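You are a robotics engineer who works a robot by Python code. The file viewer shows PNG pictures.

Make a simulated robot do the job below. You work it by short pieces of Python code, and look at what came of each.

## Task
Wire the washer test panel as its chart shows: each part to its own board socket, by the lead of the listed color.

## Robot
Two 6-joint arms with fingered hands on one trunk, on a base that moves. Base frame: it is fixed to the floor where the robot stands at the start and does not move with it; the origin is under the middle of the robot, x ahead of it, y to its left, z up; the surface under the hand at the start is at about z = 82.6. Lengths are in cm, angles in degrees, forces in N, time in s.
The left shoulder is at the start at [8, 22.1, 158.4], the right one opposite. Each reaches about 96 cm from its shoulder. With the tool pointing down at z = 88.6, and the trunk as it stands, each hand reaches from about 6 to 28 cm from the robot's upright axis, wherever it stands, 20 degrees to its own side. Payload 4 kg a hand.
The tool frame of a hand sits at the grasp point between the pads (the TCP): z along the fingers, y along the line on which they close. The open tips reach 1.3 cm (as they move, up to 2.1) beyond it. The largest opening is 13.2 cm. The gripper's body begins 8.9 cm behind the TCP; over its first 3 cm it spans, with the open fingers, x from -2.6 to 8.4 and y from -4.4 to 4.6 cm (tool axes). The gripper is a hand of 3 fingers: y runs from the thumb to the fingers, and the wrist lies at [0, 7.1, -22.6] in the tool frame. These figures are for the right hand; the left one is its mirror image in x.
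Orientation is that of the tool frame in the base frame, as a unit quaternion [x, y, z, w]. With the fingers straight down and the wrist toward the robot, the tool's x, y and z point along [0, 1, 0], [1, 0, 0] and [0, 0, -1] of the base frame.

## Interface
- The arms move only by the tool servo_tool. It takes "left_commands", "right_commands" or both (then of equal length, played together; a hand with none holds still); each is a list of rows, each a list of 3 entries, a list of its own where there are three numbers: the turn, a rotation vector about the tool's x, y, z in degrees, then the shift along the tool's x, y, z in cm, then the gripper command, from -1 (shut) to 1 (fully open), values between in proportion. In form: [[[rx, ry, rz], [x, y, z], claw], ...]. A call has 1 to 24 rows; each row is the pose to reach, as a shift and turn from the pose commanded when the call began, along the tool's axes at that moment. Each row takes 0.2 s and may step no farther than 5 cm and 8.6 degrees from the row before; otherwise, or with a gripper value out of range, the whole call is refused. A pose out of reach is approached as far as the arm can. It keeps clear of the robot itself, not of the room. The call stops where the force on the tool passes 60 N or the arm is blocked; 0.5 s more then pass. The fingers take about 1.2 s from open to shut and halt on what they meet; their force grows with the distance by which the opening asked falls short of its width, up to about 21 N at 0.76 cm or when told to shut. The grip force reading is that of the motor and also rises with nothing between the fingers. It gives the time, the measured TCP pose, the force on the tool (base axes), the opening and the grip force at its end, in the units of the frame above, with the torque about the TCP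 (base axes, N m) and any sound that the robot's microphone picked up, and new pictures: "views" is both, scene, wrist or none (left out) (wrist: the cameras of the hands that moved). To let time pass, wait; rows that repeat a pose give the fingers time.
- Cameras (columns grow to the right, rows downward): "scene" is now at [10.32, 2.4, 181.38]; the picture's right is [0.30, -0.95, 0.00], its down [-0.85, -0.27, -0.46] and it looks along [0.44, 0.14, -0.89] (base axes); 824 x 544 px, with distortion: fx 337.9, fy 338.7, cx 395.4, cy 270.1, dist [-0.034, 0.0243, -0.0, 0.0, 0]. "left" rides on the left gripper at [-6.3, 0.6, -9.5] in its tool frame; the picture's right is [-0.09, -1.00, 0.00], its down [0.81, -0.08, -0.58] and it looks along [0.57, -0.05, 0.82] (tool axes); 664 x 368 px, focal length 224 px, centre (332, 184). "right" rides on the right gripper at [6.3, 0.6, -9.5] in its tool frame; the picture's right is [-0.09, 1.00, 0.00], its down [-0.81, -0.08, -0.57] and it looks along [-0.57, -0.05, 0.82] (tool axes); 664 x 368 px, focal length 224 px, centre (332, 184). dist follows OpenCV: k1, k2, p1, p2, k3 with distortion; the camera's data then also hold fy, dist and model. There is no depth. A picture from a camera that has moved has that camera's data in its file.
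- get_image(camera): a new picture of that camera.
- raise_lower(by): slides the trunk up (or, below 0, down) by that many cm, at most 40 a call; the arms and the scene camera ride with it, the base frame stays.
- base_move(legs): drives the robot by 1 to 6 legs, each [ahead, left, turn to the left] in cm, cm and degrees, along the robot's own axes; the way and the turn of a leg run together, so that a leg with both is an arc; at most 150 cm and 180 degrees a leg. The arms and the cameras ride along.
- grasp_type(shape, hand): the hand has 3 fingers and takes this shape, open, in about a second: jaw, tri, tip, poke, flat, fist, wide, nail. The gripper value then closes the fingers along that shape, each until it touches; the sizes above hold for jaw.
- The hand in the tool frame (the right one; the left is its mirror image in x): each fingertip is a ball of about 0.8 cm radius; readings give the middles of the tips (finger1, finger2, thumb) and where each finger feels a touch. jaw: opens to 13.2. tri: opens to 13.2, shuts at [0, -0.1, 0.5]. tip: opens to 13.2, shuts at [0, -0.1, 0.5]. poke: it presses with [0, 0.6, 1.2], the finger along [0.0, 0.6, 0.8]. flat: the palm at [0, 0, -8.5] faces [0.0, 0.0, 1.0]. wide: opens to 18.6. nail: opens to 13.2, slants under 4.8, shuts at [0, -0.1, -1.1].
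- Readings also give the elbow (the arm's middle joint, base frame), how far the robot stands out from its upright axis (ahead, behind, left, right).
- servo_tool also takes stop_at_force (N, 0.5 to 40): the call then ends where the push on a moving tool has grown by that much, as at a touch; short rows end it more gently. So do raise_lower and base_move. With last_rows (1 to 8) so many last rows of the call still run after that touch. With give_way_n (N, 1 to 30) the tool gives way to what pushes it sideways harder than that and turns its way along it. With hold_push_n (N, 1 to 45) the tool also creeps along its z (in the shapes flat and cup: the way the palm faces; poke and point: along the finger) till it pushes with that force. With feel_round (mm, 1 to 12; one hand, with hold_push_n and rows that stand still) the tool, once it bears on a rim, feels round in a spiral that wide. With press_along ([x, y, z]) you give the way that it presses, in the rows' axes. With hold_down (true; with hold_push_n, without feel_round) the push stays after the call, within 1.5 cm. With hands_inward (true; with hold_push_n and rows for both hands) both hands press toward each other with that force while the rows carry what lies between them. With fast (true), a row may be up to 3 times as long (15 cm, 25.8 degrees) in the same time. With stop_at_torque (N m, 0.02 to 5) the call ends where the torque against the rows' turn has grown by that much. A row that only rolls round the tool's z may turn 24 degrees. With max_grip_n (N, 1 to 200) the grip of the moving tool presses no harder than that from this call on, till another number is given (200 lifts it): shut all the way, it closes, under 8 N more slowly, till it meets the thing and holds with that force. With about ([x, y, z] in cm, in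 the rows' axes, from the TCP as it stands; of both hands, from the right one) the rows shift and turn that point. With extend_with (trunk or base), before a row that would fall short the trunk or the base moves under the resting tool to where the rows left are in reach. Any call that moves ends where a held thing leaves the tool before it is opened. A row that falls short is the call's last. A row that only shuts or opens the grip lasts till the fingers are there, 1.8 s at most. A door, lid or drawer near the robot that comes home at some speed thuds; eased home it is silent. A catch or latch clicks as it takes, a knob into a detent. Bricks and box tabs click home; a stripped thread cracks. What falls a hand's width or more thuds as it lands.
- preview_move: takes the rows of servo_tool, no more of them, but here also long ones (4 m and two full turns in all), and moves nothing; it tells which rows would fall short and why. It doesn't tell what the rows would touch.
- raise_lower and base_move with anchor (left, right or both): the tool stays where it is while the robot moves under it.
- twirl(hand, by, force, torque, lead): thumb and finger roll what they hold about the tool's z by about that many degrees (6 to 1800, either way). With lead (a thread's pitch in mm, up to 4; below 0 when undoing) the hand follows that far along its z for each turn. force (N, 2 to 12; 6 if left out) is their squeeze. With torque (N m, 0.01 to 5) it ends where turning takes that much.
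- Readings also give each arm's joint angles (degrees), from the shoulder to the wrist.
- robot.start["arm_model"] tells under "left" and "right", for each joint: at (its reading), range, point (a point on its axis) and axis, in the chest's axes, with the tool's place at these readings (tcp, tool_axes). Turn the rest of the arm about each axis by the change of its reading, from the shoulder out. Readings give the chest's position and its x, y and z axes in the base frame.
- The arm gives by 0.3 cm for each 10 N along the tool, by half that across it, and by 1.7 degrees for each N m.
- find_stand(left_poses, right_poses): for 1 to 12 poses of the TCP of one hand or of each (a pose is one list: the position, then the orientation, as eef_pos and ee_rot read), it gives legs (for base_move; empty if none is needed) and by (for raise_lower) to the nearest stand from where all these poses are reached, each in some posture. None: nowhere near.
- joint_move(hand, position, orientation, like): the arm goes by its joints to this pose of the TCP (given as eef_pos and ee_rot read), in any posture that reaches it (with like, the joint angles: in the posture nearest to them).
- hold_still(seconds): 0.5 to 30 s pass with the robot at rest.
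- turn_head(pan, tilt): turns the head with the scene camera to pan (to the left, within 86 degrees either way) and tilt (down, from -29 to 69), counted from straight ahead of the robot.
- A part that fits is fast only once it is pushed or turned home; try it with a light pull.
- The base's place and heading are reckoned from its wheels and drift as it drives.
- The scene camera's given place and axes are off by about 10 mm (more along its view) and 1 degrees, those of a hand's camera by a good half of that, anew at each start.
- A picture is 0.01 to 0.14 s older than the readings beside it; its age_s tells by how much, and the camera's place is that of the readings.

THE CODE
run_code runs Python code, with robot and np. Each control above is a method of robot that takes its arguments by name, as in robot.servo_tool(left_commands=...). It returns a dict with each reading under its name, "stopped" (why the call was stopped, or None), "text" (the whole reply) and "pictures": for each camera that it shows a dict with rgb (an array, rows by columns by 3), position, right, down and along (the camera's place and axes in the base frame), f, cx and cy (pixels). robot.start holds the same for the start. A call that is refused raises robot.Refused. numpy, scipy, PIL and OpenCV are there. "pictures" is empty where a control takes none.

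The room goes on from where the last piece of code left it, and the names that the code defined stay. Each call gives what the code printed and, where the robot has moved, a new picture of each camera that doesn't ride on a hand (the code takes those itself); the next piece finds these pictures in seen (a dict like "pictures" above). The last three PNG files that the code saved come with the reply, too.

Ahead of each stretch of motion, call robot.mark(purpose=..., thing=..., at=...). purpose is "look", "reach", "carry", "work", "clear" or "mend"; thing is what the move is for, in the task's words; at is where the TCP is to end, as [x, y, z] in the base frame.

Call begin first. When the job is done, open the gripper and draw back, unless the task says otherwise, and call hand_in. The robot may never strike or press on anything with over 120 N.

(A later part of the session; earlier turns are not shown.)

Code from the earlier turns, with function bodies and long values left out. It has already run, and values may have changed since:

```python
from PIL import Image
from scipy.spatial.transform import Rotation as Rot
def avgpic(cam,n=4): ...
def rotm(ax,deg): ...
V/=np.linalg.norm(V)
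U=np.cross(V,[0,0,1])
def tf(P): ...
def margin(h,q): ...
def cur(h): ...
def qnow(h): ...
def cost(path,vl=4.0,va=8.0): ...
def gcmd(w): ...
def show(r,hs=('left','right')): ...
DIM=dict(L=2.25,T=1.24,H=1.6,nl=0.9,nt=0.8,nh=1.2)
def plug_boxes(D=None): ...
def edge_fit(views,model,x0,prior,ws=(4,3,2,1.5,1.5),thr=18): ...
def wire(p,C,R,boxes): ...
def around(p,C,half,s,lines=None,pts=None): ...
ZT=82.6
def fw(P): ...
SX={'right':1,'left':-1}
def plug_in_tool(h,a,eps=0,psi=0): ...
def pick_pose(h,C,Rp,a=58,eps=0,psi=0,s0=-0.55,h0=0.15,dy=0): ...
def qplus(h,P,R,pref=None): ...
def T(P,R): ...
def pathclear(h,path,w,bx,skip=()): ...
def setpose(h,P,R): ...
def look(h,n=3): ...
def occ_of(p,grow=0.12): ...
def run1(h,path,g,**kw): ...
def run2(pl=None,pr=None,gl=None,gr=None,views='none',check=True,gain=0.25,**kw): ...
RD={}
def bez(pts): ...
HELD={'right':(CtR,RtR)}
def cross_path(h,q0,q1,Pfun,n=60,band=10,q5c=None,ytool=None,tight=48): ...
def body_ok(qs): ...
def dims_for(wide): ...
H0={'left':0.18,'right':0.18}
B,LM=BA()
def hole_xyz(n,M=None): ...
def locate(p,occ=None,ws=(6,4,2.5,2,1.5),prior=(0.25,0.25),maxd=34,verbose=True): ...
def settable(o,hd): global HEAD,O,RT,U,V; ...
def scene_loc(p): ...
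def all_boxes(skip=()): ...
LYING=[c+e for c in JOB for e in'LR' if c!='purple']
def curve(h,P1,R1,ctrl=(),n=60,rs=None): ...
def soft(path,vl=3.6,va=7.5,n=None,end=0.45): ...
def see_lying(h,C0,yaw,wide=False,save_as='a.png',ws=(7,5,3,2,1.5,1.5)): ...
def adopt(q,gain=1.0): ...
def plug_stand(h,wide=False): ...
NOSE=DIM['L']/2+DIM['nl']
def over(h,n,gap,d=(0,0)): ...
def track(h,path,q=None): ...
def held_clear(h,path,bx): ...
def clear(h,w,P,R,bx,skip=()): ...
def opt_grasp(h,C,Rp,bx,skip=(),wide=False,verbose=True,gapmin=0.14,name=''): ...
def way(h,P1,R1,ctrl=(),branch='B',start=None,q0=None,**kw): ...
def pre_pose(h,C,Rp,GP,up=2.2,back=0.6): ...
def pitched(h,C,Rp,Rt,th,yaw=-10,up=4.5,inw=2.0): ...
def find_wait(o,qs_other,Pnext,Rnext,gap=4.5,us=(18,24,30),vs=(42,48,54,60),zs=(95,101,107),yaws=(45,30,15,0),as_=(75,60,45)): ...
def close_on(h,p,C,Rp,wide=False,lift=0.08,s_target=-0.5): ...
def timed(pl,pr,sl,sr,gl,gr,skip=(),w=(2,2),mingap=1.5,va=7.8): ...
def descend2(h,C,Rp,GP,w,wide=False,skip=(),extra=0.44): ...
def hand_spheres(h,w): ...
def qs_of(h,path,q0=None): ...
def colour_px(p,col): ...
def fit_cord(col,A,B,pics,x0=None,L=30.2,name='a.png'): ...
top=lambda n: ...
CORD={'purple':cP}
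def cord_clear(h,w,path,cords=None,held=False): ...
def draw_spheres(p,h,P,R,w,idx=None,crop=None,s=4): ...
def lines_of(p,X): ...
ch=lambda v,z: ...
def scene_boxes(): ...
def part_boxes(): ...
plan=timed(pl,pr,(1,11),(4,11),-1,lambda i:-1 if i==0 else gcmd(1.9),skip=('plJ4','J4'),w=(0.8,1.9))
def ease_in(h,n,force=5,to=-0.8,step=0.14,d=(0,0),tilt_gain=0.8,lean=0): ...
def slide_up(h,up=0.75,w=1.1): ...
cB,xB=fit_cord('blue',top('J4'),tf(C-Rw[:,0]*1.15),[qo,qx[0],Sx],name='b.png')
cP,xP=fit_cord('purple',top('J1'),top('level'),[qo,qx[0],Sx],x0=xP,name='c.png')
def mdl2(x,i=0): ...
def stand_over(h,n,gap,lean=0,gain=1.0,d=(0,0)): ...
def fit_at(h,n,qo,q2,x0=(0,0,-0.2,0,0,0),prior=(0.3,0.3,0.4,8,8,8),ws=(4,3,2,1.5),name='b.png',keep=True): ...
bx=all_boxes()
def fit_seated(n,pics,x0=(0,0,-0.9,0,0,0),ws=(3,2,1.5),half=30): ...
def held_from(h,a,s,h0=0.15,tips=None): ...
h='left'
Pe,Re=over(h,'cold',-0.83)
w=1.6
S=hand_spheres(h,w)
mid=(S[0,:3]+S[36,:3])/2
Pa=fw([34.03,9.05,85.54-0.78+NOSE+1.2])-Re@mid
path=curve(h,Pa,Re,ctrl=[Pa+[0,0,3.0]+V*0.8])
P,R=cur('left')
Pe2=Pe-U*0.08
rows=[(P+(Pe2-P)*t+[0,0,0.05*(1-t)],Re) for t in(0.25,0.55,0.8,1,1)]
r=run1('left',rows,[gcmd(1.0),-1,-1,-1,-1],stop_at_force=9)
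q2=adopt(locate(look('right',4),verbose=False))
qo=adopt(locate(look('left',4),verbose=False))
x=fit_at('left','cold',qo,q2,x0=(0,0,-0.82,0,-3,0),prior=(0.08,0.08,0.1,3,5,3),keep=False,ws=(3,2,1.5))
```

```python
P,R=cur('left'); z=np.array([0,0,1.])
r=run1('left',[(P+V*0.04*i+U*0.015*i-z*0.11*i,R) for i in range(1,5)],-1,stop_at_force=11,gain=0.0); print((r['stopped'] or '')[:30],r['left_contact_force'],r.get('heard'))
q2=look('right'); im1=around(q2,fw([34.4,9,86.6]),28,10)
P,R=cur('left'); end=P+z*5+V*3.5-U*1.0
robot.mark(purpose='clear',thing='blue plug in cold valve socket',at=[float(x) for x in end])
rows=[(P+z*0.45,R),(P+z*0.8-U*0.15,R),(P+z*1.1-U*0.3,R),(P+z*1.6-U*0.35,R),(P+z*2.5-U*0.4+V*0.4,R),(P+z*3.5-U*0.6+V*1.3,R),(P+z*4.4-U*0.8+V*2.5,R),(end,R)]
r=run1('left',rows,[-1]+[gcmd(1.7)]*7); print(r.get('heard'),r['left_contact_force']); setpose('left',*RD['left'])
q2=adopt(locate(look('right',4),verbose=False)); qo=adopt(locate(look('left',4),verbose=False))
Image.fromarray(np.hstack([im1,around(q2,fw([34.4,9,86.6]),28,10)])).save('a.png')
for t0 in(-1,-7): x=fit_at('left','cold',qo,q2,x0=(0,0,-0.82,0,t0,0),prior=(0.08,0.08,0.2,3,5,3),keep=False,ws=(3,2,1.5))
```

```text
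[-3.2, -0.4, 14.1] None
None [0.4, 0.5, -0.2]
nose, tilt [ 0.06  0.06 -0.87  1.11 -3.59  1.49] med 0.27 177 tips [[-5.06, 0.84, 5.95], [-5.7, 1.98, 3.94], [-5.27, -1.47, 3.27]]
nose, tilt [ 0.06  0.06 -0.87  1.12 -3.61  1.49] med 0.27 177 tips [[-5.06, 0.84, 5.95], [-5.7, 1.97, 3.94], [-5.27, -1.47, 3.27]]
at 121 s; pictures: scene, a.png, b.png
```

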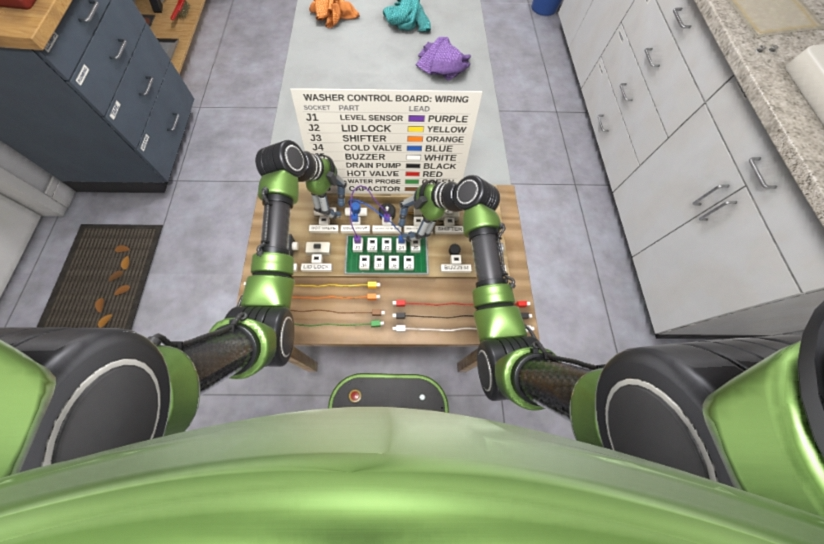

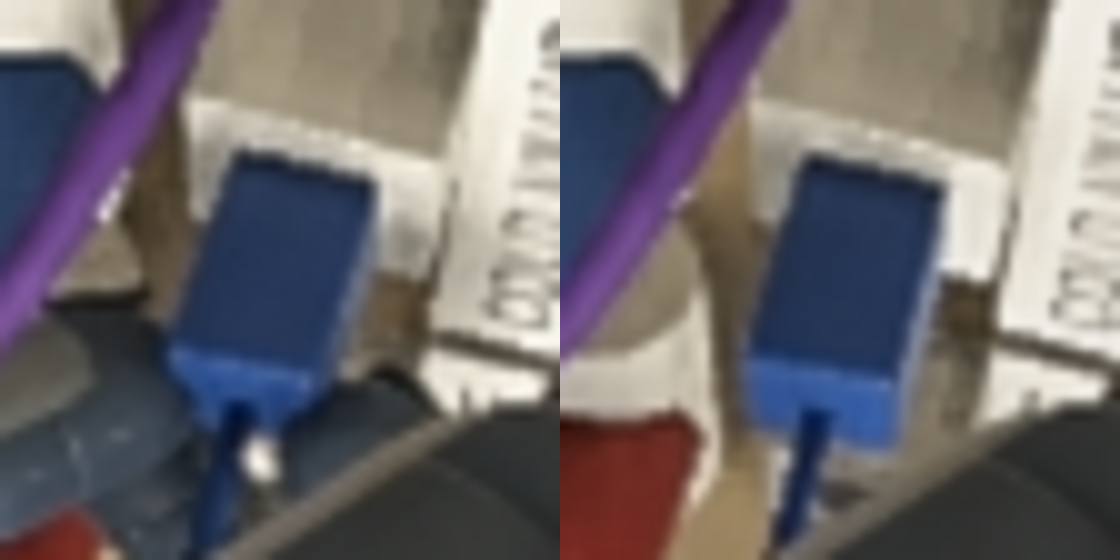

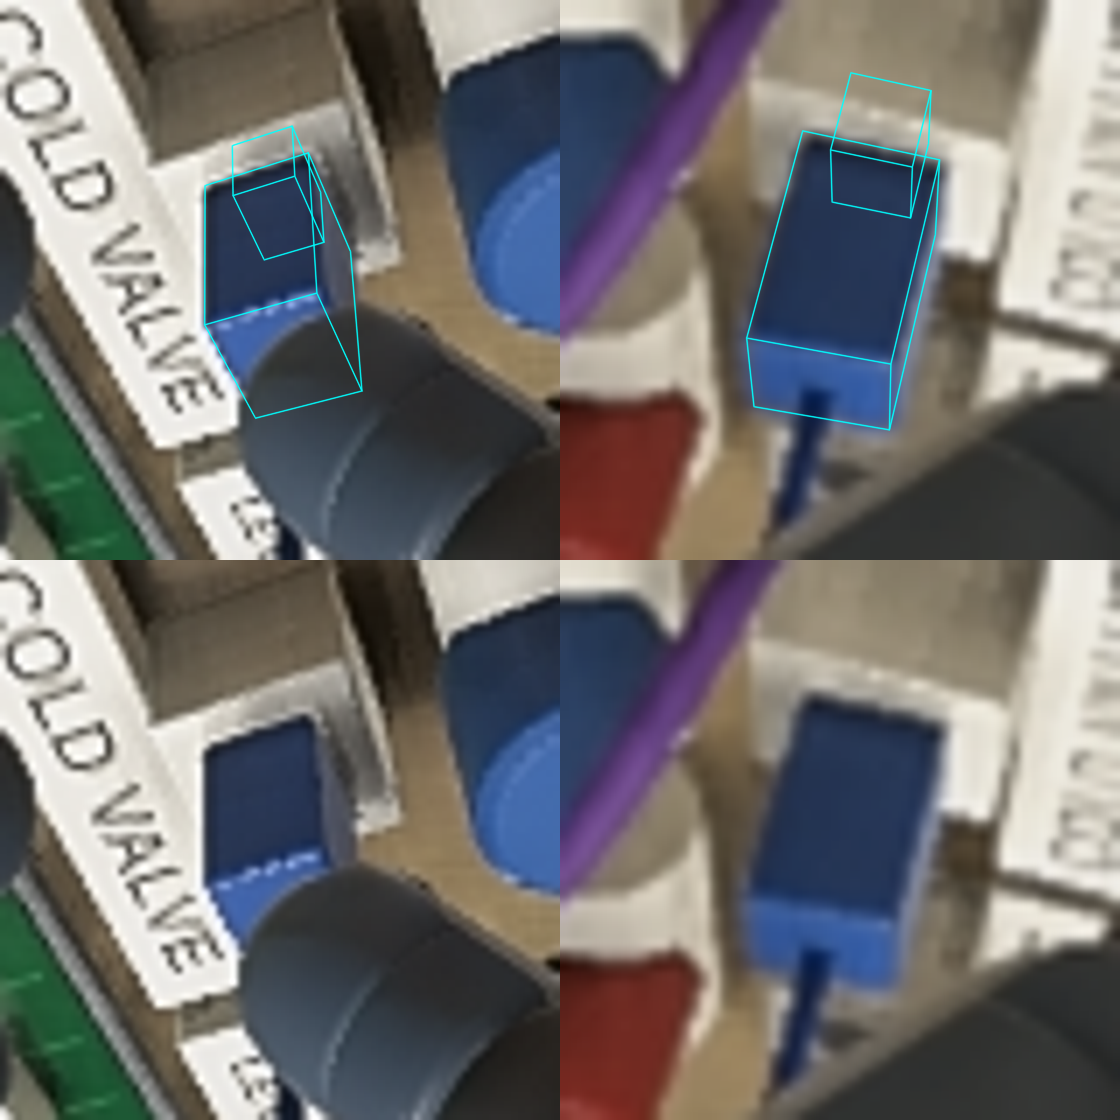

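```python
Sx=scene_loc(avgpic('scene',3))
cB,xB=fit_cord('blue',top('J4'),top('cold'),[qo,q2,Sx],x0=xB,name=None); cP,xP=fit_cord('purple',top('J1'),top('level'),[qo,q2,Sx],x0=xP,name=None)
CORD.update(blue=cB,purple=cP); print(cB[::6].round(0).tolist()); print(cP[::6].round(0).tolist())
RpL_t=rotm([0,0,1],90); RpR_t=rotm([0,0,1],-90)
GPL,wL=opt_grasp('left',LM['whiteL'],RpL_t,bx,('whiteL',),name='whiteL')
Pn,Rn=pre_pose('left',fw(LM['whiteL']),RT@RpL_t,GPL,up=2.6); Pg,Rg=pick_pose('left',fw(LM['whiteL']),RT@RpL_t,**GPL)
qa,qb=qplus('left',Pn,Rn,'B'),qplus('left',Pg,Rg,'B'); print(qa.round(0),qb.round(0),margin('left',qb))
GPR,wR=opt_grasp('right',LM['whiteR']+[0,2.5,0],RpR_t,bx,('whiteR',),name='whiteR')
Pn2,Rn2=pre_pose('right',fw(LM['whiteR']+[0,2.5,0]),RT@RpR_t,GPR,up=2.6)
Pw,Rw=find_wait('right',[qa,qb],Pn2,Rn2)
```

```text
[[28.0, -4.0, 88.0], [28.0, -3.0, 91.0], [28.0, -2.0, 93.0], [29.0, -0.0, 96.0], [29.0, 2.0, 97.0], [31.0, 4.0, 99.0], [32.0, 7.0, 98.0], [33.0, 9.0, 96.0], [34.0, 9.0, 94.0], [34.0, 9.0, 91.0], [34.0, 9.0, 88.0]]
[[28.0, 8.0, 88.0], [28.0, 8.0, 91.0], [29.0, 9.0, 94.0], [30.0, 9.0, 96.0], [33.0, 9.0, 97.0], [36.0, 8.0, 98.0], [38.0, 7.0, 97.0], [38.0, 5.0, 95.0], [36.0, 3.0, 93.0], [35.0, 1.0, 91.0], [34.0, 0.0, 88.0]]
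whiteL a,eps,psi,s0,h0,dy,w [56.01  3.17  8.08 -0.59  0.15 -0.23  1.62] gaps [0.51 0.14] tips s,h [-0.36  0.04 -0.85  0.22] [('blackL', np.float64(-0.02)), ('redL', np.float64(3.03)), ('greenR', np.float64(4.16))]
[-74.  11.   0.  71. 130.  96.  25.] [-74.  11.   0.  66. 130.  93.  28.] 21.872742053302275
whiteR a,eps,psi,s0,h0,dy,w [56.    3.   -0.01 -0.45  0.15 -0.    1.6 ] gaps [0.3  0.39] tips s,h [-0.42  0.05 -0.5   0.22] [('blackR', np.float64(1.35)), ('redR', np.float64(3.85))]
(np.float64(17.1), 30, 48, 95, 45, 60, np.float64(6.4), 6.4, array([  7.,  32.,   0.,  52., 128.,  77.,   1.]))
(np.float64(17.9), 30, 48, 101, 45, 60, np.float64(5.5), 7.19, array([  7.,  30.,   0.,  65., 129.,  84.,  -8.]))
(np.float64(18.3), 30, 54, 95, 45, 60, np.float64(8.7), 11.5, array([ 13.,  35.,   0.,  48., 128.,  72.,  -1.]))
at 121 s; pictures: none, as the robot has not moved
```

```python
import itertools, time
Z=np.array([0,0,1.])
def tv(u,v,z): return U*u+V*v+Z*z
def rate(h,path,w,held=False,skip=(),need=1.5,cneed=0.6,q0=None):
    qs=track(h,path[::3],q0); cl=np.array([c[1][0] for c in pathclear(h,path[::3],w,bx,skip)]); cc=np.array([c[0] for c in cord_clear(h,w,path[::3],held=held)])
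    if held: cl=np.minimum(cl,[c[0] for c in held_clear(h,path[::3],{k:v for k,v in bx.items() if k not in skip})])
    Ps=np.array([p[0] for p in path[::3]]); d0=np.linalg.norm(Ps-Ps[0],axis=1); d1=np.linalg.norm(Ps-Ps[-1],axis=1)
    lim=lambda c,n:np.minimum(n,np.minimum(c[0]+0.25*d0,c[-1]+0.25*d1))
    b=body_ok(qs); m=min(margin(h,q) for q in qs); c=cost(path,4.2,7.8)[-1]; L=np.linalg.norm(np.diff(Ps,axis=0),axis=1).sum()
    v1=np.maximum(lim(cl,need)-cl,0).max(); v2=np.maximum(lim(cc,cneed)-cc,0).max()
    return c+0.08*L+4*max(0,3.5-b)+2*max(0,6-m)+12*v1+2.5*v2,dict(cost=round(c,1),L=round(L),body=round(b,1),margin=round(m),scene=round(v1,2),cord=round(v2,2))
def best_way(h,P1,R1,branch,w,c1s,c2s,q5cs=(None,62),start=None,q0=None,held=False,skip=(),extra=None,verbose=True,**kw):
    P0,R0=start or cur(h); qq=qnow(h) if q0 is None else q0; q1=qplus(h,P1,R1,branch); res=[]
    for c1,c2,q5c in itertools.product(c1s,c2s,q5cs if qq[5]*q1[5]<0 else (None,)):
        path=way(h,P1,R1,ctrl=[P0+tv(*c1),P1+tv(*c2)],branch=branch,start=(P0,R0),q0=qq,**({'q5c':q5c} if qq[5]*q1[5]<0 else {}))
        sc_,info=rate(h,path,w,held,skip,q0=qq,**kw); sc_+=extra(path) if extra else 0; res.append((round(sc_,1),c1,c2,q5c,info,path))
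    res.sort(key=lambda x:x[0])
    if verbose:
        for x in res[:2]: print(h,x[0],x[1:4],{k:float(v) for k,v in x[4].items()})
    return res[0][5]
t0=time.time()
pl=best_way('left',Pn,Rn,'B',1.7,[(-12,3,3),(-16,4,0),(-8,6,5)],[(0,0,10),(4,6,12),(8,10,8)],skip=('whiteL',))
pr=best_way('right',Pw,Rw,'B',1.7,[(0,-10,3),(-2,-14,5)],[(0,10,3),(3,12,0)],q5cs=(None,))
print(time.time()-t0)
```

```text
left 23.0 ((-16, 4, 0), (8, 10, 8), 62) {'cost': 19.9, 'L': 39.0, 'body': 12.3, 'margin': 17.0, 'scene': 0.0, 'cord': 0.0}
left 23.6 ((-16, 4, 0), (8, 10, 8), None) {'cost': 20.5, 'L': 39.0, 'body': 9.3, 'margin': 17.0, 'scene': 0.0, 'cord': 0.0}
right 32.8 ((0, -10, 3), (3, 12, 0), None) {'cost': 29.3, 'L': 44.0, 'body': 50.9, 'margin': 14.0, 'scene': 0.0, 'cord': 0.0}
right 36.5 ((0, -10, 3), (0, 10, 3), None) {'cost': 33.0, 'L': 44.0, 'body': 50.0, 'margin': 14.0, 'scene': 0.0, 'cord': 0.0}
4.2094409465789795
at 121 s; pictures: none, as the robot has not moved
```

```python
pr=best_way('right',Pw,Rw,'B',1.7,[(0,-10,3),(-2,-16,3),(-4,-12,1)],[(3,12,0),(0,6,0),(4,4,0)],q5cs=(None,70,105))
plan=timed(pl,pr,(2,24),(0,24),gcmd(wL+0.08),gcmd(1.7),skip=('whiteL',),w=(1.7,1.7))
robot.mark(purpose='reach',thing='white lead, inner plug',at=[float(x) for x in Pn])
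r=run2(**plan); show(r)
p,CL,RpL=see_lying('left',fw(LM['whiteL']),HEAD+90)
p2,CG,RG=see_lying('left',fw(LM['blackL']),HEAD+90,save_as='b.png')
```

```text
right 32.3 ((-4, -12, 1), (3, 12, 0), None) {'cost': 28.8, 'L': 44.0, 'body': 49.9, 'margin': 14.0, 'scene': 0.0, 'cord': 0.0}
right 32.3 ((-4, -12, 1), (0, 6, 0), None) {'cost': 28.9, 'L': 44.0, 'body': 27.9, 'margin': 14.0, 'scene': 0.0, 'cord': 0.0}
Traceback (most recent call last):
  File "code126", line 2, in <module>
    plan=timed(pl,pr,(2,24),(0,24),gcmd(wL+0.08),gcmd(1.7),skip=('whiteL',),w=(1.7,1.7))
  File "code88", line 16, in timed
    raise RuntimeError(last)
RuntimeError: left hand would fall short: row 22 (row 22: the arm would meet the other arm; short by 0.6 cm and 3.0 degrees; the last pose is in reach with the trunk moved by 5.0 cm; with extend_with the robot looks for a place from which the rows are in reach)
left fingertips at the last pose, as now bent (base frame): [[51.3, 8.9, 87.4], [50.0, 8.2, 85.5], [53.1, 6.5, 85.5]]
right fingertips at the last pose, as now bent (base frame): [[63.9, -41.0, 96.4], [64.3, -39.5, 94.5], [66.4, -42.6, 94.2]]
at 121 s; pictures: scene
```

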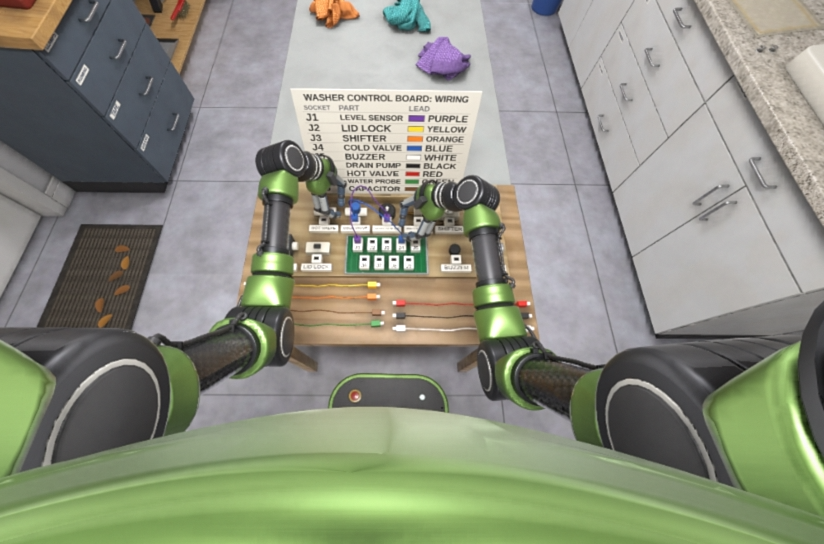

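```python
Pw,Rw=find_wait('right',[qa,qb],Pn2,Rn2,gap=8)
pr=best_way('right',Pw,Rw,'B',1.7,[(-2,-16,3),(-2,-24,3)],[(3,10,0),(2,4,0)],q5cs=(None,))
plan=timed(pl,pr,(3,24),(0,23),gcmd(wL+0.08),gcmd(1.7),skip=('whiteL',),w=(1.7,1.7))
robot.mark(purpose='reach',thing='white lead, inner plug',at=[float(x) for x in Pn])
r=run2(**plan); show(r)
p,CL,RpL=see_lying('left',fw(LM['whiteL']),HEAD+90)
p2,CG,RG=see_lying('left',fw(LM['blackL']),HEAD+90,save_as='b.png')
```

```text
(np.float64(18.3), 30, 54, 95, 45, 60, np.float64(8.7), 11.5, array([ 13.,  35.,   0.,  48., 128.,  72.,  -1.]))
(np.float64(19.8), 30, 54, 101, 45, 75, np.float64(10.8), 8.83, array([ 11.,  38.,   0.,  43., 117.,  79.,  -5.]))
(np.float64(20.5), 30, 60, 95, 45, 60, np.float64(12.4), 17.03, array([ 19.,  40.,   0.,  39., 127.,  65.,  -1.]))
right 34.2 ((-2, -16, 3), (3, 10, 0), None) {'cost': 30.3, 'L': 50.0, 'body': 44.3, 'margin': 14.0, 'scene': 0.0, 'cord': 0.0}
right 34.2 ((-2, -24, 3), (3, 10, 0), None) {'cost': 30.3, 'L': 49.0, 'body': 40.4, 'margin': 14.0, 'scene': 0.0, 'cord': 0.0}
rows 24 arm gap 1.9 margins 17 14 body 13 44
 clear L ('blackL', (1.29, 36)) R ('plJ4', (3.64, 0)) TCP span max 56.3 end q [-74.  11.   0.  71. 130.  96.  25.] [ 13.  35.   0.  48. 128.  72.  -1.]
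 fast True max turn 10.3 gaps [18.0, 21.1, 23.9, 26.1, 28.5, 30.1, 29.1, 28.7, 29.0, 31.1, 30.6, 26.7, 24.3, 21.9, 19.4, 16.5, 12.9, 9.1, 5.3, 2.5, 1.9, 4.0, 8.7, 8.7]
t 124.2 stopped None
left TCP(table) [18.   11.03 92.44] F [-0.2, -0.2, -0.3] w 1.64 gf 0.1 q [-10.0, -32.6, 0.0, 114.9, 80.6, -2.0, 117.7] tips [[-1.22, 1.62, 0.45], [1.17, 1.62, 0.48], [-0.01, -1.71, 0.44]]
right TCP(table) [ 29.53 -34.22  94.5 ] F [0.1, -0.1, 0.0] w 1.55 gf 0.1 q [10.5, -16.1, 0.0, 103.9, 83.2, 9.5, 108.4] tips [[1.19, 1.76, 0.54], [-1.24, 1.59, 0.59], [0.03, -1.78, 0.36]]
   left hand out of reach, approached as far as the arm can : row 11 (row 11: the arm can't take that pose from this posture; short by 1.8 cm and 3.0 degrees)
   left joints allow a turn about the tool's z of : [360.0, -120.0]
   right joints allow a turn about the tool's z of : [140.0, 0.0]
plug at [ 3.84 -3.42 83.02] moved [-0.15  0.31  0.02] yaw 89.9 fit 0.24 52
plug at [ 7.19 -3.78 83.02] moved [0.   0.   0.02] yaw 90.0 fit nan 0
at 124 s; pictures: scene, a.png, b.png
```

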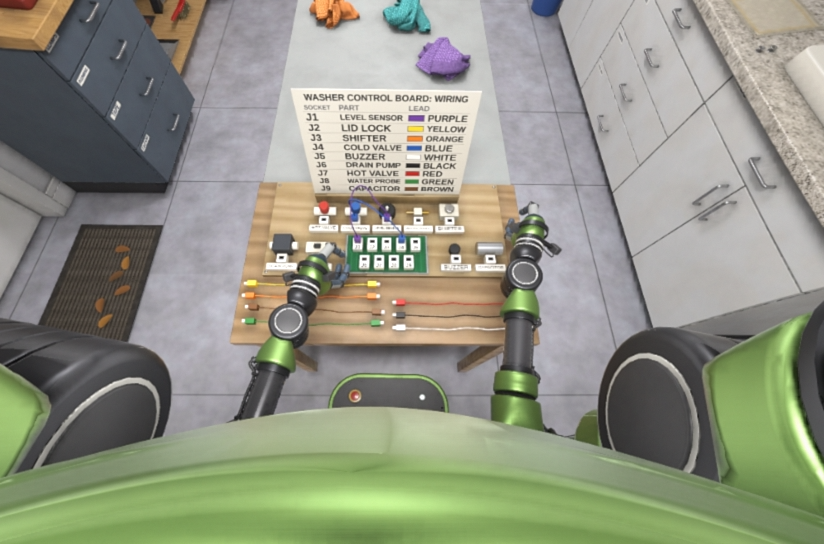

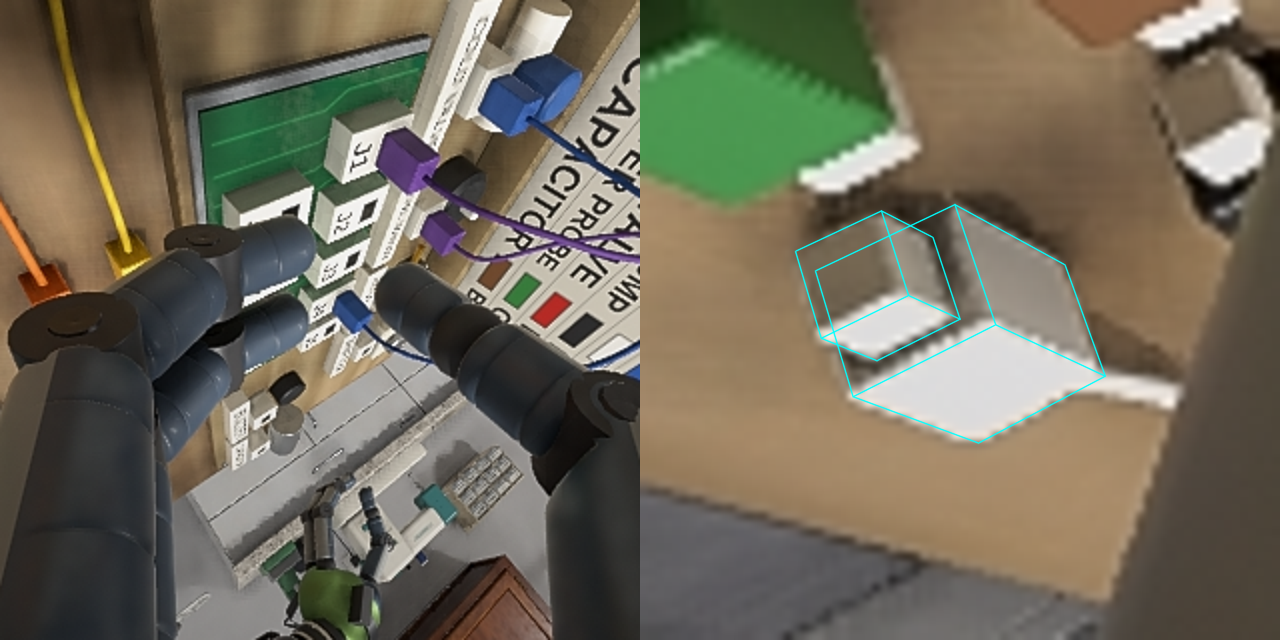

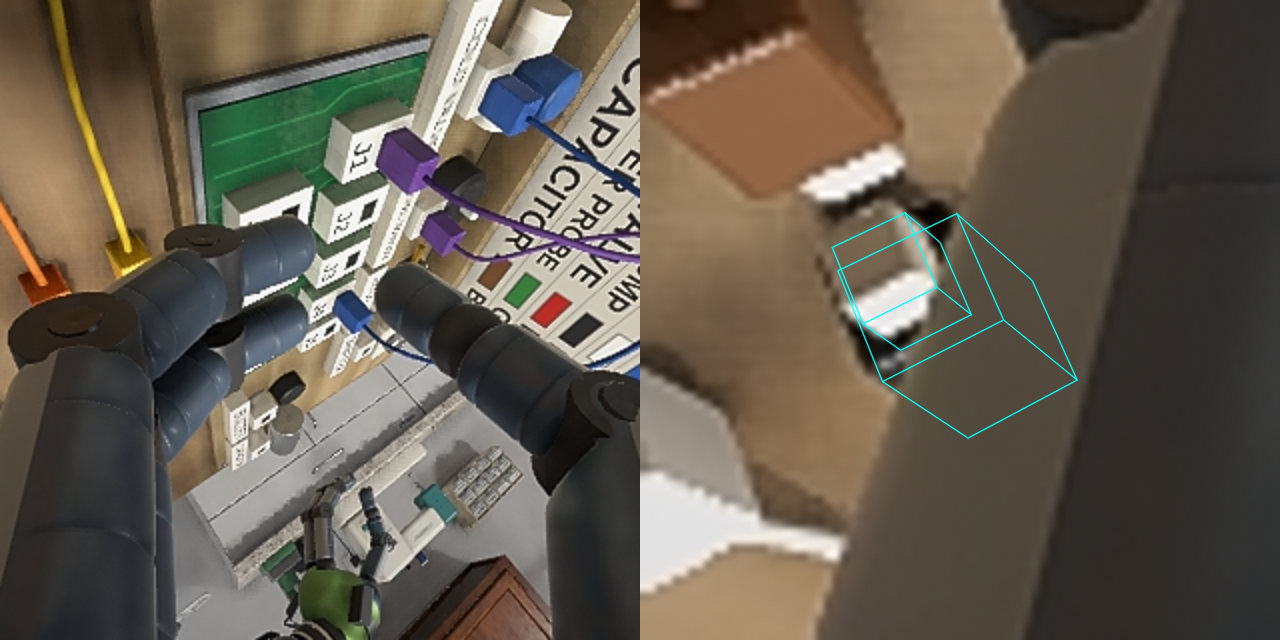

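```python
def jway(h,P1,R1,branch,ctrl=(),q5c=None):
    q0=qnow(h); q1=qplus(h,P1,R1,branch); return cross_path(h,q0,q1,bez([cur(h)[0],*ctrl,P1]),q5c=q5c)[0]
pl=jway('left',Pn,Rn,'B',[Pn+tv(4,6,8)],q5c=qnow('left')[4]); pr=jway('right',Pw,Rw,'B',[Pw+tv(2,4,0)])
pl[0]=cur('left'); pr[0]=cur('right')
print(rate('left',pl,1.7,skip=('whiteL',)),rate('right',pr,1.7))
plan=timed(pl,pr,(2,18),(0,15),gcmd(wL+0.08),gcmd(1.7),skip=('whiteL',),w=(1.7,1.7))
r=run2(**plan); show(r)
p,CL,RpL=see_lying('left',fw(LM['whiteL']),HEAD+90)
p2,CG,RG=see_lying('left',fw(LM['blackL']),HEAD+90,save_as='b.png')
```

```text
(np.float64(15.099379721797318), {'cost': np.float64(13.2), 'L': 23, 'body': np.float64(19.8), 'margin': 19, 'scene': np.float64(0.0), 'cord': np.float64(0.0)}) (np.float64(16.32639072356739), {'cost': np.float64(14.7), 'L': 20, 'body': np.float64(46.8), 'margin': 36, 'scene': np.float64(0.0), 'cord': np.float64(0.0)})
rows 18 arm gap 6.3 margins 19 36 body 20 47
 clear L ('blackL', (1.3, 36)) R ('Pcap', (6.34, 5)) TCP span max 56.4 end q [-74.  11.   0.  71. 130.  96.  25.] [ 13.  35.   0.  47. 128.  72.  -1.]
 fast False max turn 8.1 gaps [32.8, 32.5, 30.1, 27.4, 24.2, 21.5, 19.1, 16.2, 13.2, 10.4, 8.1, 6.7, 6.3, 7.1, 9.3, 8.8, 8.7, 8.8]
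t 129.3 stopped None
left TCP(table) [ 4.02 -5.04 86.48] F [0.4, -0.4, 0.5] w 1.64 gf 0.0 q [-73.8, 10.6, 0.0, 71.1, 130.0, 96.1, 25.1] tips [[-1.22, 1.62, 0.45], [1.17, 1.62, 0.48], [-0.01, -1.71, 0.44]]
right TCP(table) [ 30.1  -53.99  94.97] F [0.2, -0.4, 0.5] w 1.55 gf 0.1 q [12.9, 34.9, 0.0, 47.3, 128.0, 71.8, -1.2] tips [[1.19, 1.76, 0.54], [-1.24, 1.59, 0.59], [0.03, -1.78, 0.36]]
   left joints allow a turn about the tool's z of : [50.0, -50.0]
   right joints allow a turn about the tool's z of : [40.0, -70.0]
plug at [ 3.67 -3.82 83.02] moved [-0.33 -0.09  0.02] yaw 90.9 fit 0.19 109
plug at [ 7.04 -3.79 83.02] moved [-0.15 -0.01  0.02] yaw 90.3 fit 0.13 58
at 129 s; pictures: scene, a.png, b.png
```

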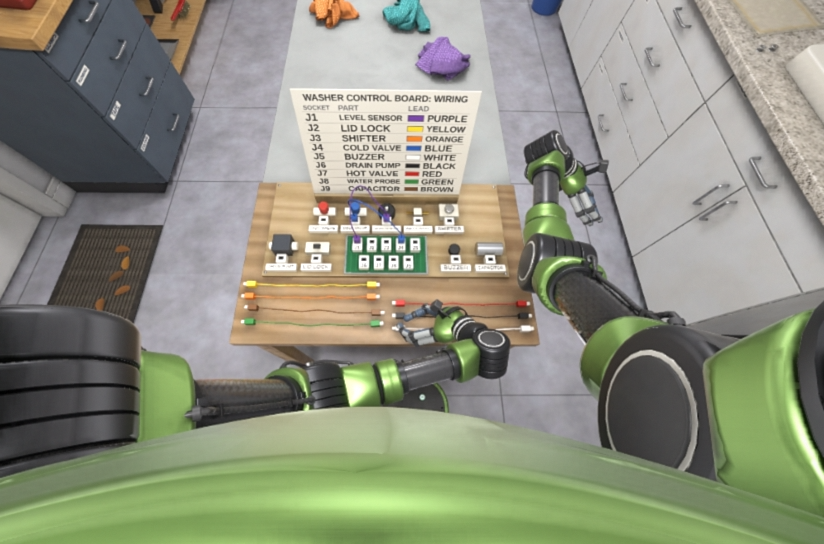

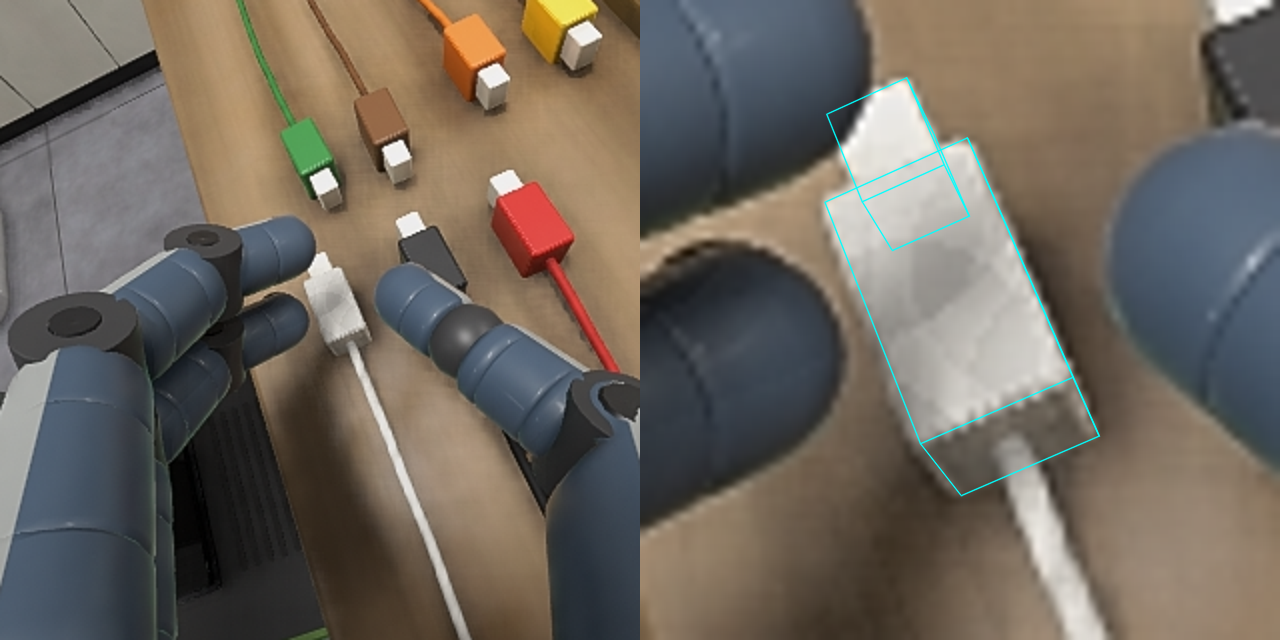

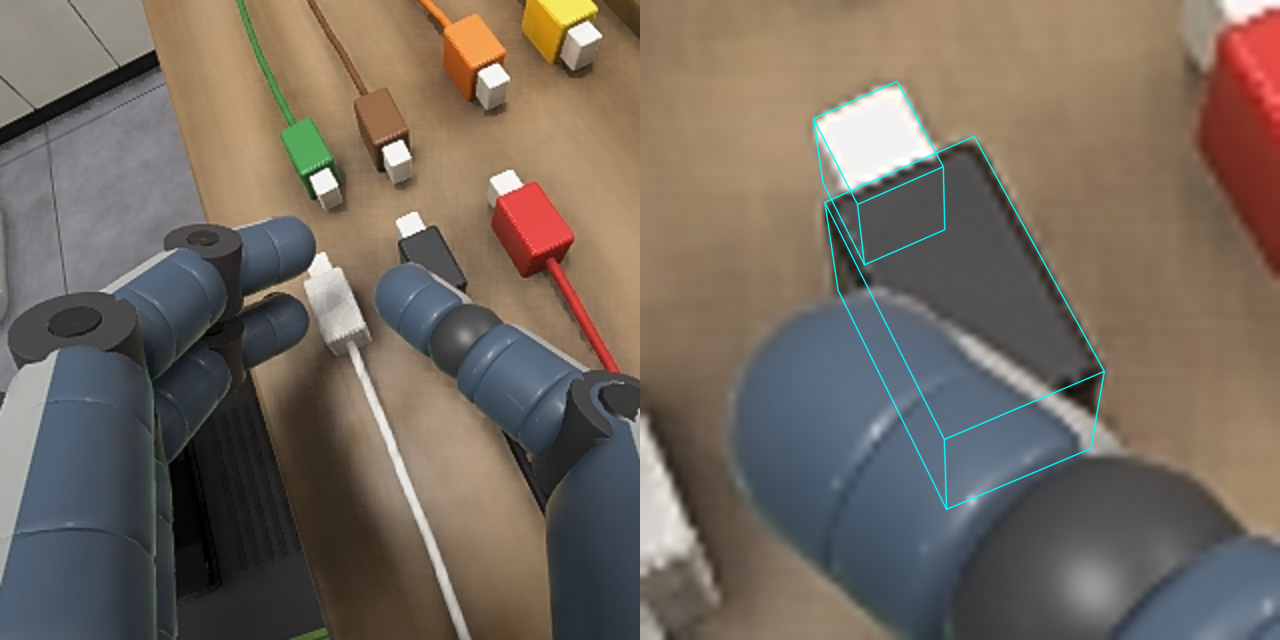

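```python
def check_lying(p,names):
    ims=[]
    for n in names:
        yaw=HEAD+(90 if n[-1]=='L' else -90); out=[]
        for wide in(False,True):
            D=dims_for(wide); m=lambda x,i=0:(np.array([x[0],x[1],ZT+D['H']/2]),rotm([0,0,1],x[2]),plug_boxes(D)); C0=fw(LM[n])
            x,info=edge_fit([(p,occ_of(p,0.05))],m,[C0[0],C0[1],yaw],np.array([0.5,0.5,8]),(6,4,3,2,1.5)); C,R,bb=m(x); out.append((round(float(info['med']),2),info['n'],tf(C).round(2).tolist(),round(float(x[2]-HEAD),1)))
            ims.append(around(p,C,28,5,wire(p,C,R,bb)))
        print(n,out)
    Image.fromarray(np.vstack([np.hstack(ims[0::2]),np.hstack(ims[1::2])])).save('c.png')
check_lying(p,['redL','greenR','brownR','orangeR','yellowR'])
LM['whiteL']=tf(CL); LM['blackL']=tf(CG); bx=all_boxes()
GPL,wL=opt_grasp('left',tf(CL),RT.T@RpL,bx,('whiteL',),name='whiteL')
robot.mark(purpose='reach',thing='white lead, inner plug',at=[float(x) for x in pick_pose('left',CL,RpL,**GPL)[0]])
p,CL,RpL=descend2('left',CL,RpL,GPL,wL,skip=('whiteL','table'))
```

```text
redL [(0.13, 117, [10.41, -3.81, 83.02], 90.2), (0.33, 75, [10.49, -3.62, 82.86], 87.0)]
greenR [(0.17, 111, [4.84, 2.63, 83.02], -85.8), (0.17, 60, [4.77, 2.96, 82.86], -87.8)]
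brownR [(0.17, 111, [7.79, 2.43, 83.02], -91.5), (0.27, 89, [7.89, 2.76, 82.86], -98.3)]
orangeR [(0.31, 107, [12.1, 3.77, 83.02], -90.4), (0.32, 62, [12.18, 4.16, 82.86], -91.5)]
yellowR [(0.27, 104, [15.46, 3.76, 83.02], -89.6), (0.15, 74, [15.63, 3.77, 82.86], -89.8)]
whiteL a,eps,psi,s0,h0,dy,w [56.07  3.37  5.87 -0.64  0.15 -0.3   1.79] gaps [0.66 0.16] tips s,h [-0.47  0.04 -0.85  0.23] [('blackL', np.float64(0.1)), ('redL', np.float64(3.24)), ('greenR', np.float64(4.47))]
lowest tip over table 0.06 [('blackL', (0.1, 38)), ('redL', (3.24, 41)), ('greenR', (4.47, 18))]
down: stopped in row 11 (left hand): the force on the tool changed [0.4, -0.3, 0.4] touch None z against plan -0.13
plug at [ 3.85 -3.94 83.02] moved [ 0.18 -0.12  0.  ] yaw 90.3 fit 0.21 70
tips in plug frame [[0.9, 1.12, 2.0], [-0.36, 2.07, 0.11], [-1.01, -1.54, 0.07]]
at 132 s; pictures: scene, c.png, a.png
```

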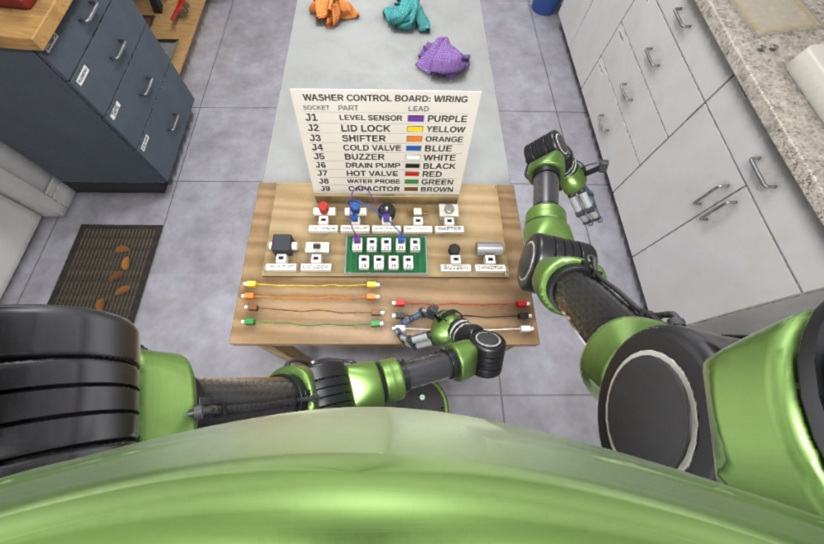

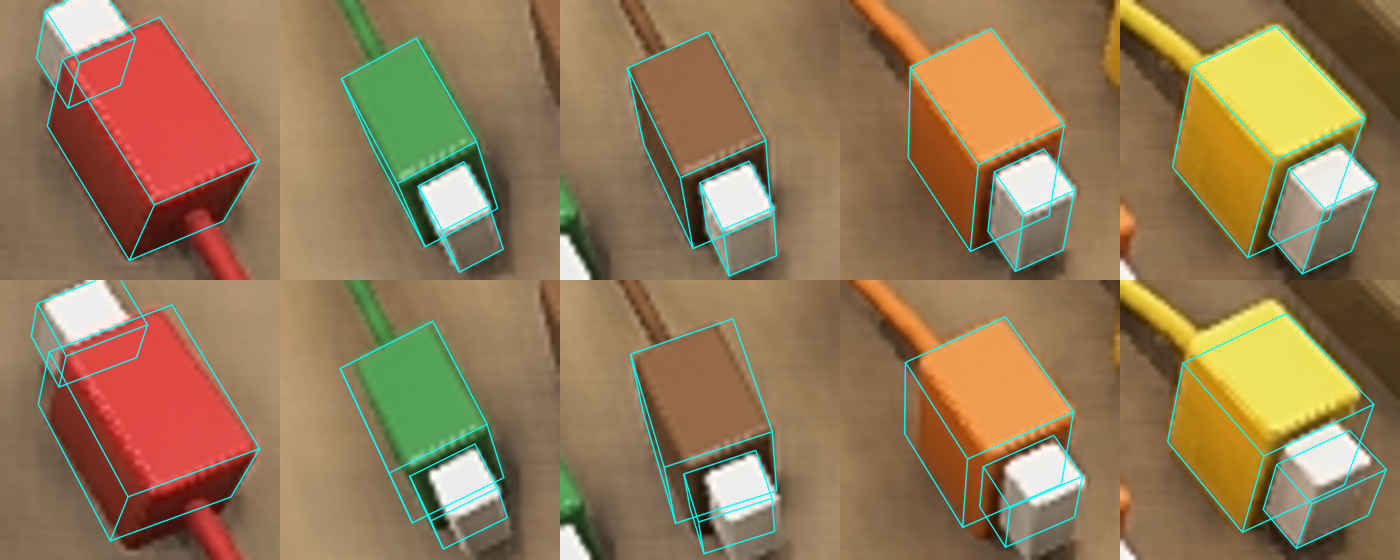

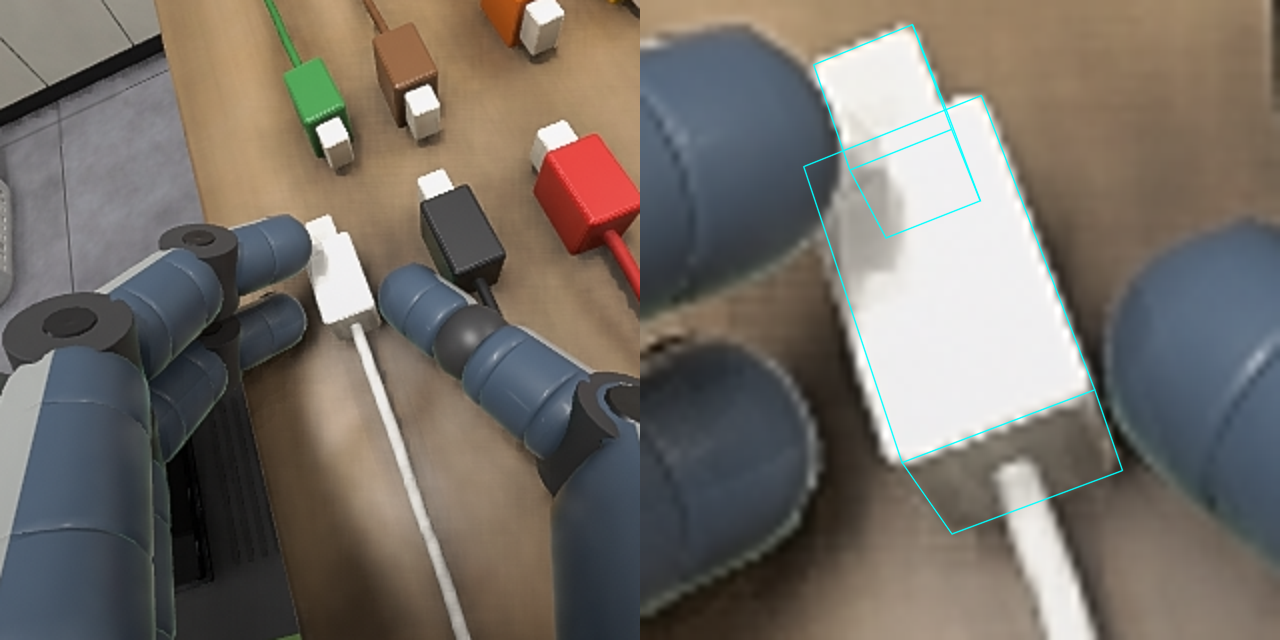

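```python
LM['redL']=np.array([10.45,-3.81,83.02]); LM['greenR']=np.array([4.9,2.7,83.02])
r=close_on('left',p,CL,RpL,lift=0.06)
LYING.remove('whiteL'); bx=all_boxes()
def second_plan(h,o,C,Rp,name,drag=2.6,inw=0.0,s0=None,rows=17):
    """h holds the inner plug and lifts it; o comes over the outer one"""
    P0,R0=cur(h); Rt=R0.T@Rp; P1,R1=pitched(h,C,Rp,Rt,60,-10,4.8,inw)
    ph=curve(h,P1,R1,ctrl=[P0+[0,0,3.0]],rs=lambda s:np.clip((s-0.12)/0.88,0,1))
    Ct=LM[name]+[0,SX[o]*drag,0]; Rp_t=rotm([0,0,1],-90*SX[o]); GP,w=opt_grasp(o,Ct,Rp_t,bx,(name,),name=name)
    Pn,Rn=pre_pose(o,fw(Ct),RT@Rp_t,GP,up=2.6); po=way(o,Pn,Rn,ctrl=[Pn+[0,0,9]-V*SX[o]*3])
    sp={h:(0,10),o:(rows-12,rows)}; g={h:-1,o:gcmd(w+0.08)}; pa={h:ph,o:po}; ww={h:0.8,o:w}
    return timed(pa['left'],pa['right'],sp['left'],sp['right'],g['left'],g['right'],skip=('table',name),w=(ww['left'],ww['right'])),Pn,Ct
plan,Pn,Ct=second_plan('left','right',CL,RpL,'whiteR')
```

```text
closed: w 1.11 gf 21.1 F [-0.4, 0.5, 2.9] tips [[-1.2, 0.48, 0.1], [1.16, 1.28, 0.47], [0.0, -0.86, -0.01]] touch [[-0.71, 0.17, 0.98], [0.87, 0.89, 0.39], [0.33, -0.46, 0.11]]
pinch at s -0.51
whiteR a,eps,psi,s0,h0,dy,w [56.    3.   -0.01 -0.45  0.15 -0.    1.6 ] gaps [0.3  0.39] tips s,h [-0.42  0.05 -0.5   0.22] [('blackR', np.float64(1.45)), ('redR', np.float64(3.9))]
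rows 17 arm gap 3.5 margins 20 32 body 105 29
 clear L ('blackL', (0.69, 39)) R ('blackR', (2.57, 36)) TCP span max 57.0 end q [-61. -21.   0. 117. 144.  65.  54.] [-27. -31.   0. 109. 127.  62.   3.]
 fast False max turn 7.9 gaps [9.5, 8.8, 8.4, 8.7, 9.8, 8.9, 8.8, 9.1, 9.9, 11.2, 11.6, 11.9, 8.6, 5.3, 3.7, 3.5, 3.9]
at 134 s; pictures: scene, a.png
```

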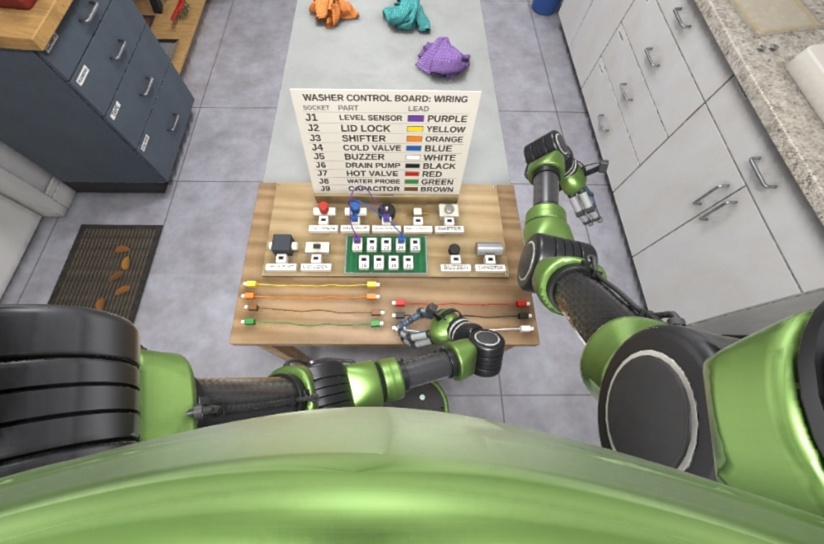

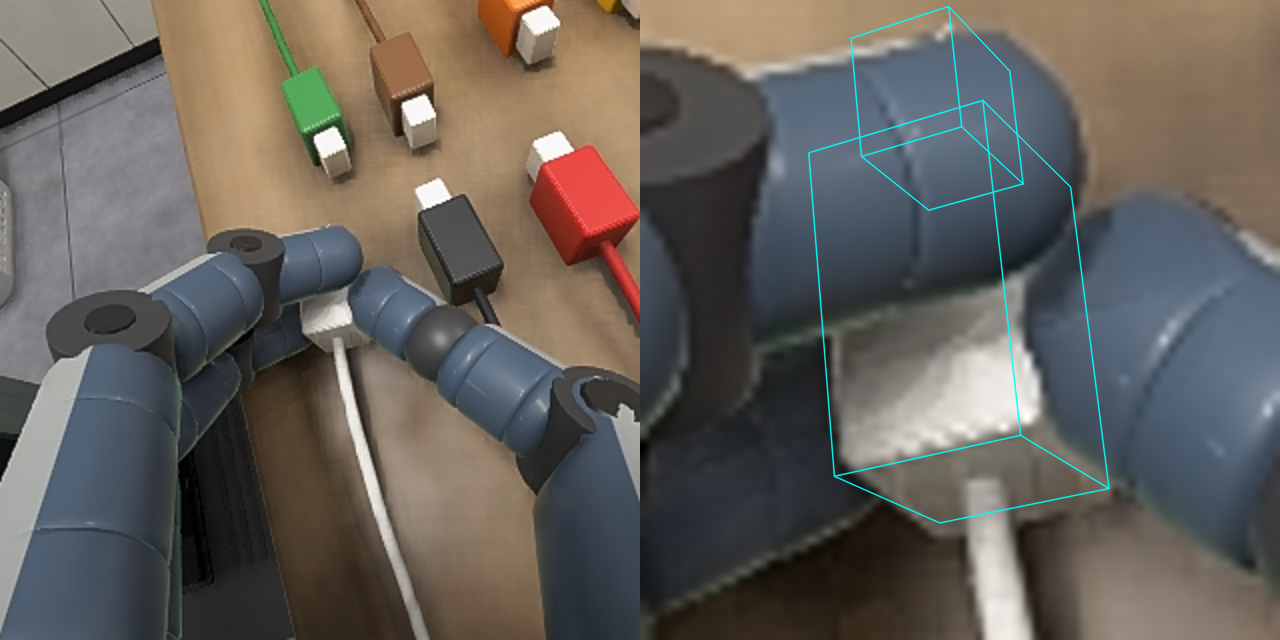

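```python
robot.mark(purpose='reach',thing='white lead, second plug',at=[float(x) for x in Pn])
r=run2(**plan); show(r)
p,CR,RpR=see_lying('right',fw(Ct),HEAD-90)
p2,CG,RG=see_lying('right',fw(LM['blackR']),HEAD-90,save_as=None)
```

```text
t 138.1 stopped None
left TCP(table) [ 3.93 -3.31 88.24] F [-0.4, -0.3, -0.1] w 0.73 gf 21.1 q [-61.5, -20.8, 0.0, 117.0, 143.3, 64.5, 54.7] tips [[-1.23, 0.02, -0.02], [1.16, 1.28, 0.47], [0.0, -0.96, 0.12]]
right TCP(table) [  4.   -32.44  86.51] F [-0.5, 0.3, 0.3] w 1.55 gf 0.0 q [-27.0, -31.4, 0.0, 109.6, 127.3, 62.5, 2.9] tips [[1.19, 1.76, 0.54], [-1.24, 1.59, 0.59], [0.03, -1.78, 0.36]]
   left_touch : [None, [0.91, 0.89, 0.42], [0.24, -0.39, 0.28]]
   left joints allow a turn about the tool's z of : [20.0, -70.0]
   right joints allow a turn about the tool's z of : [100.0, -60.0]
plug at [  3.69 -33.46  83.02] moved [-0.1   0.12  0.02] yaw -89.0 fit 0.23 109
plug at [  7.11 -35.94  83.02] moved [-0.04  0.28  0.02] yaw -89.4 fit 0.19 105
at 138 s; pictures: scene, a.png
```

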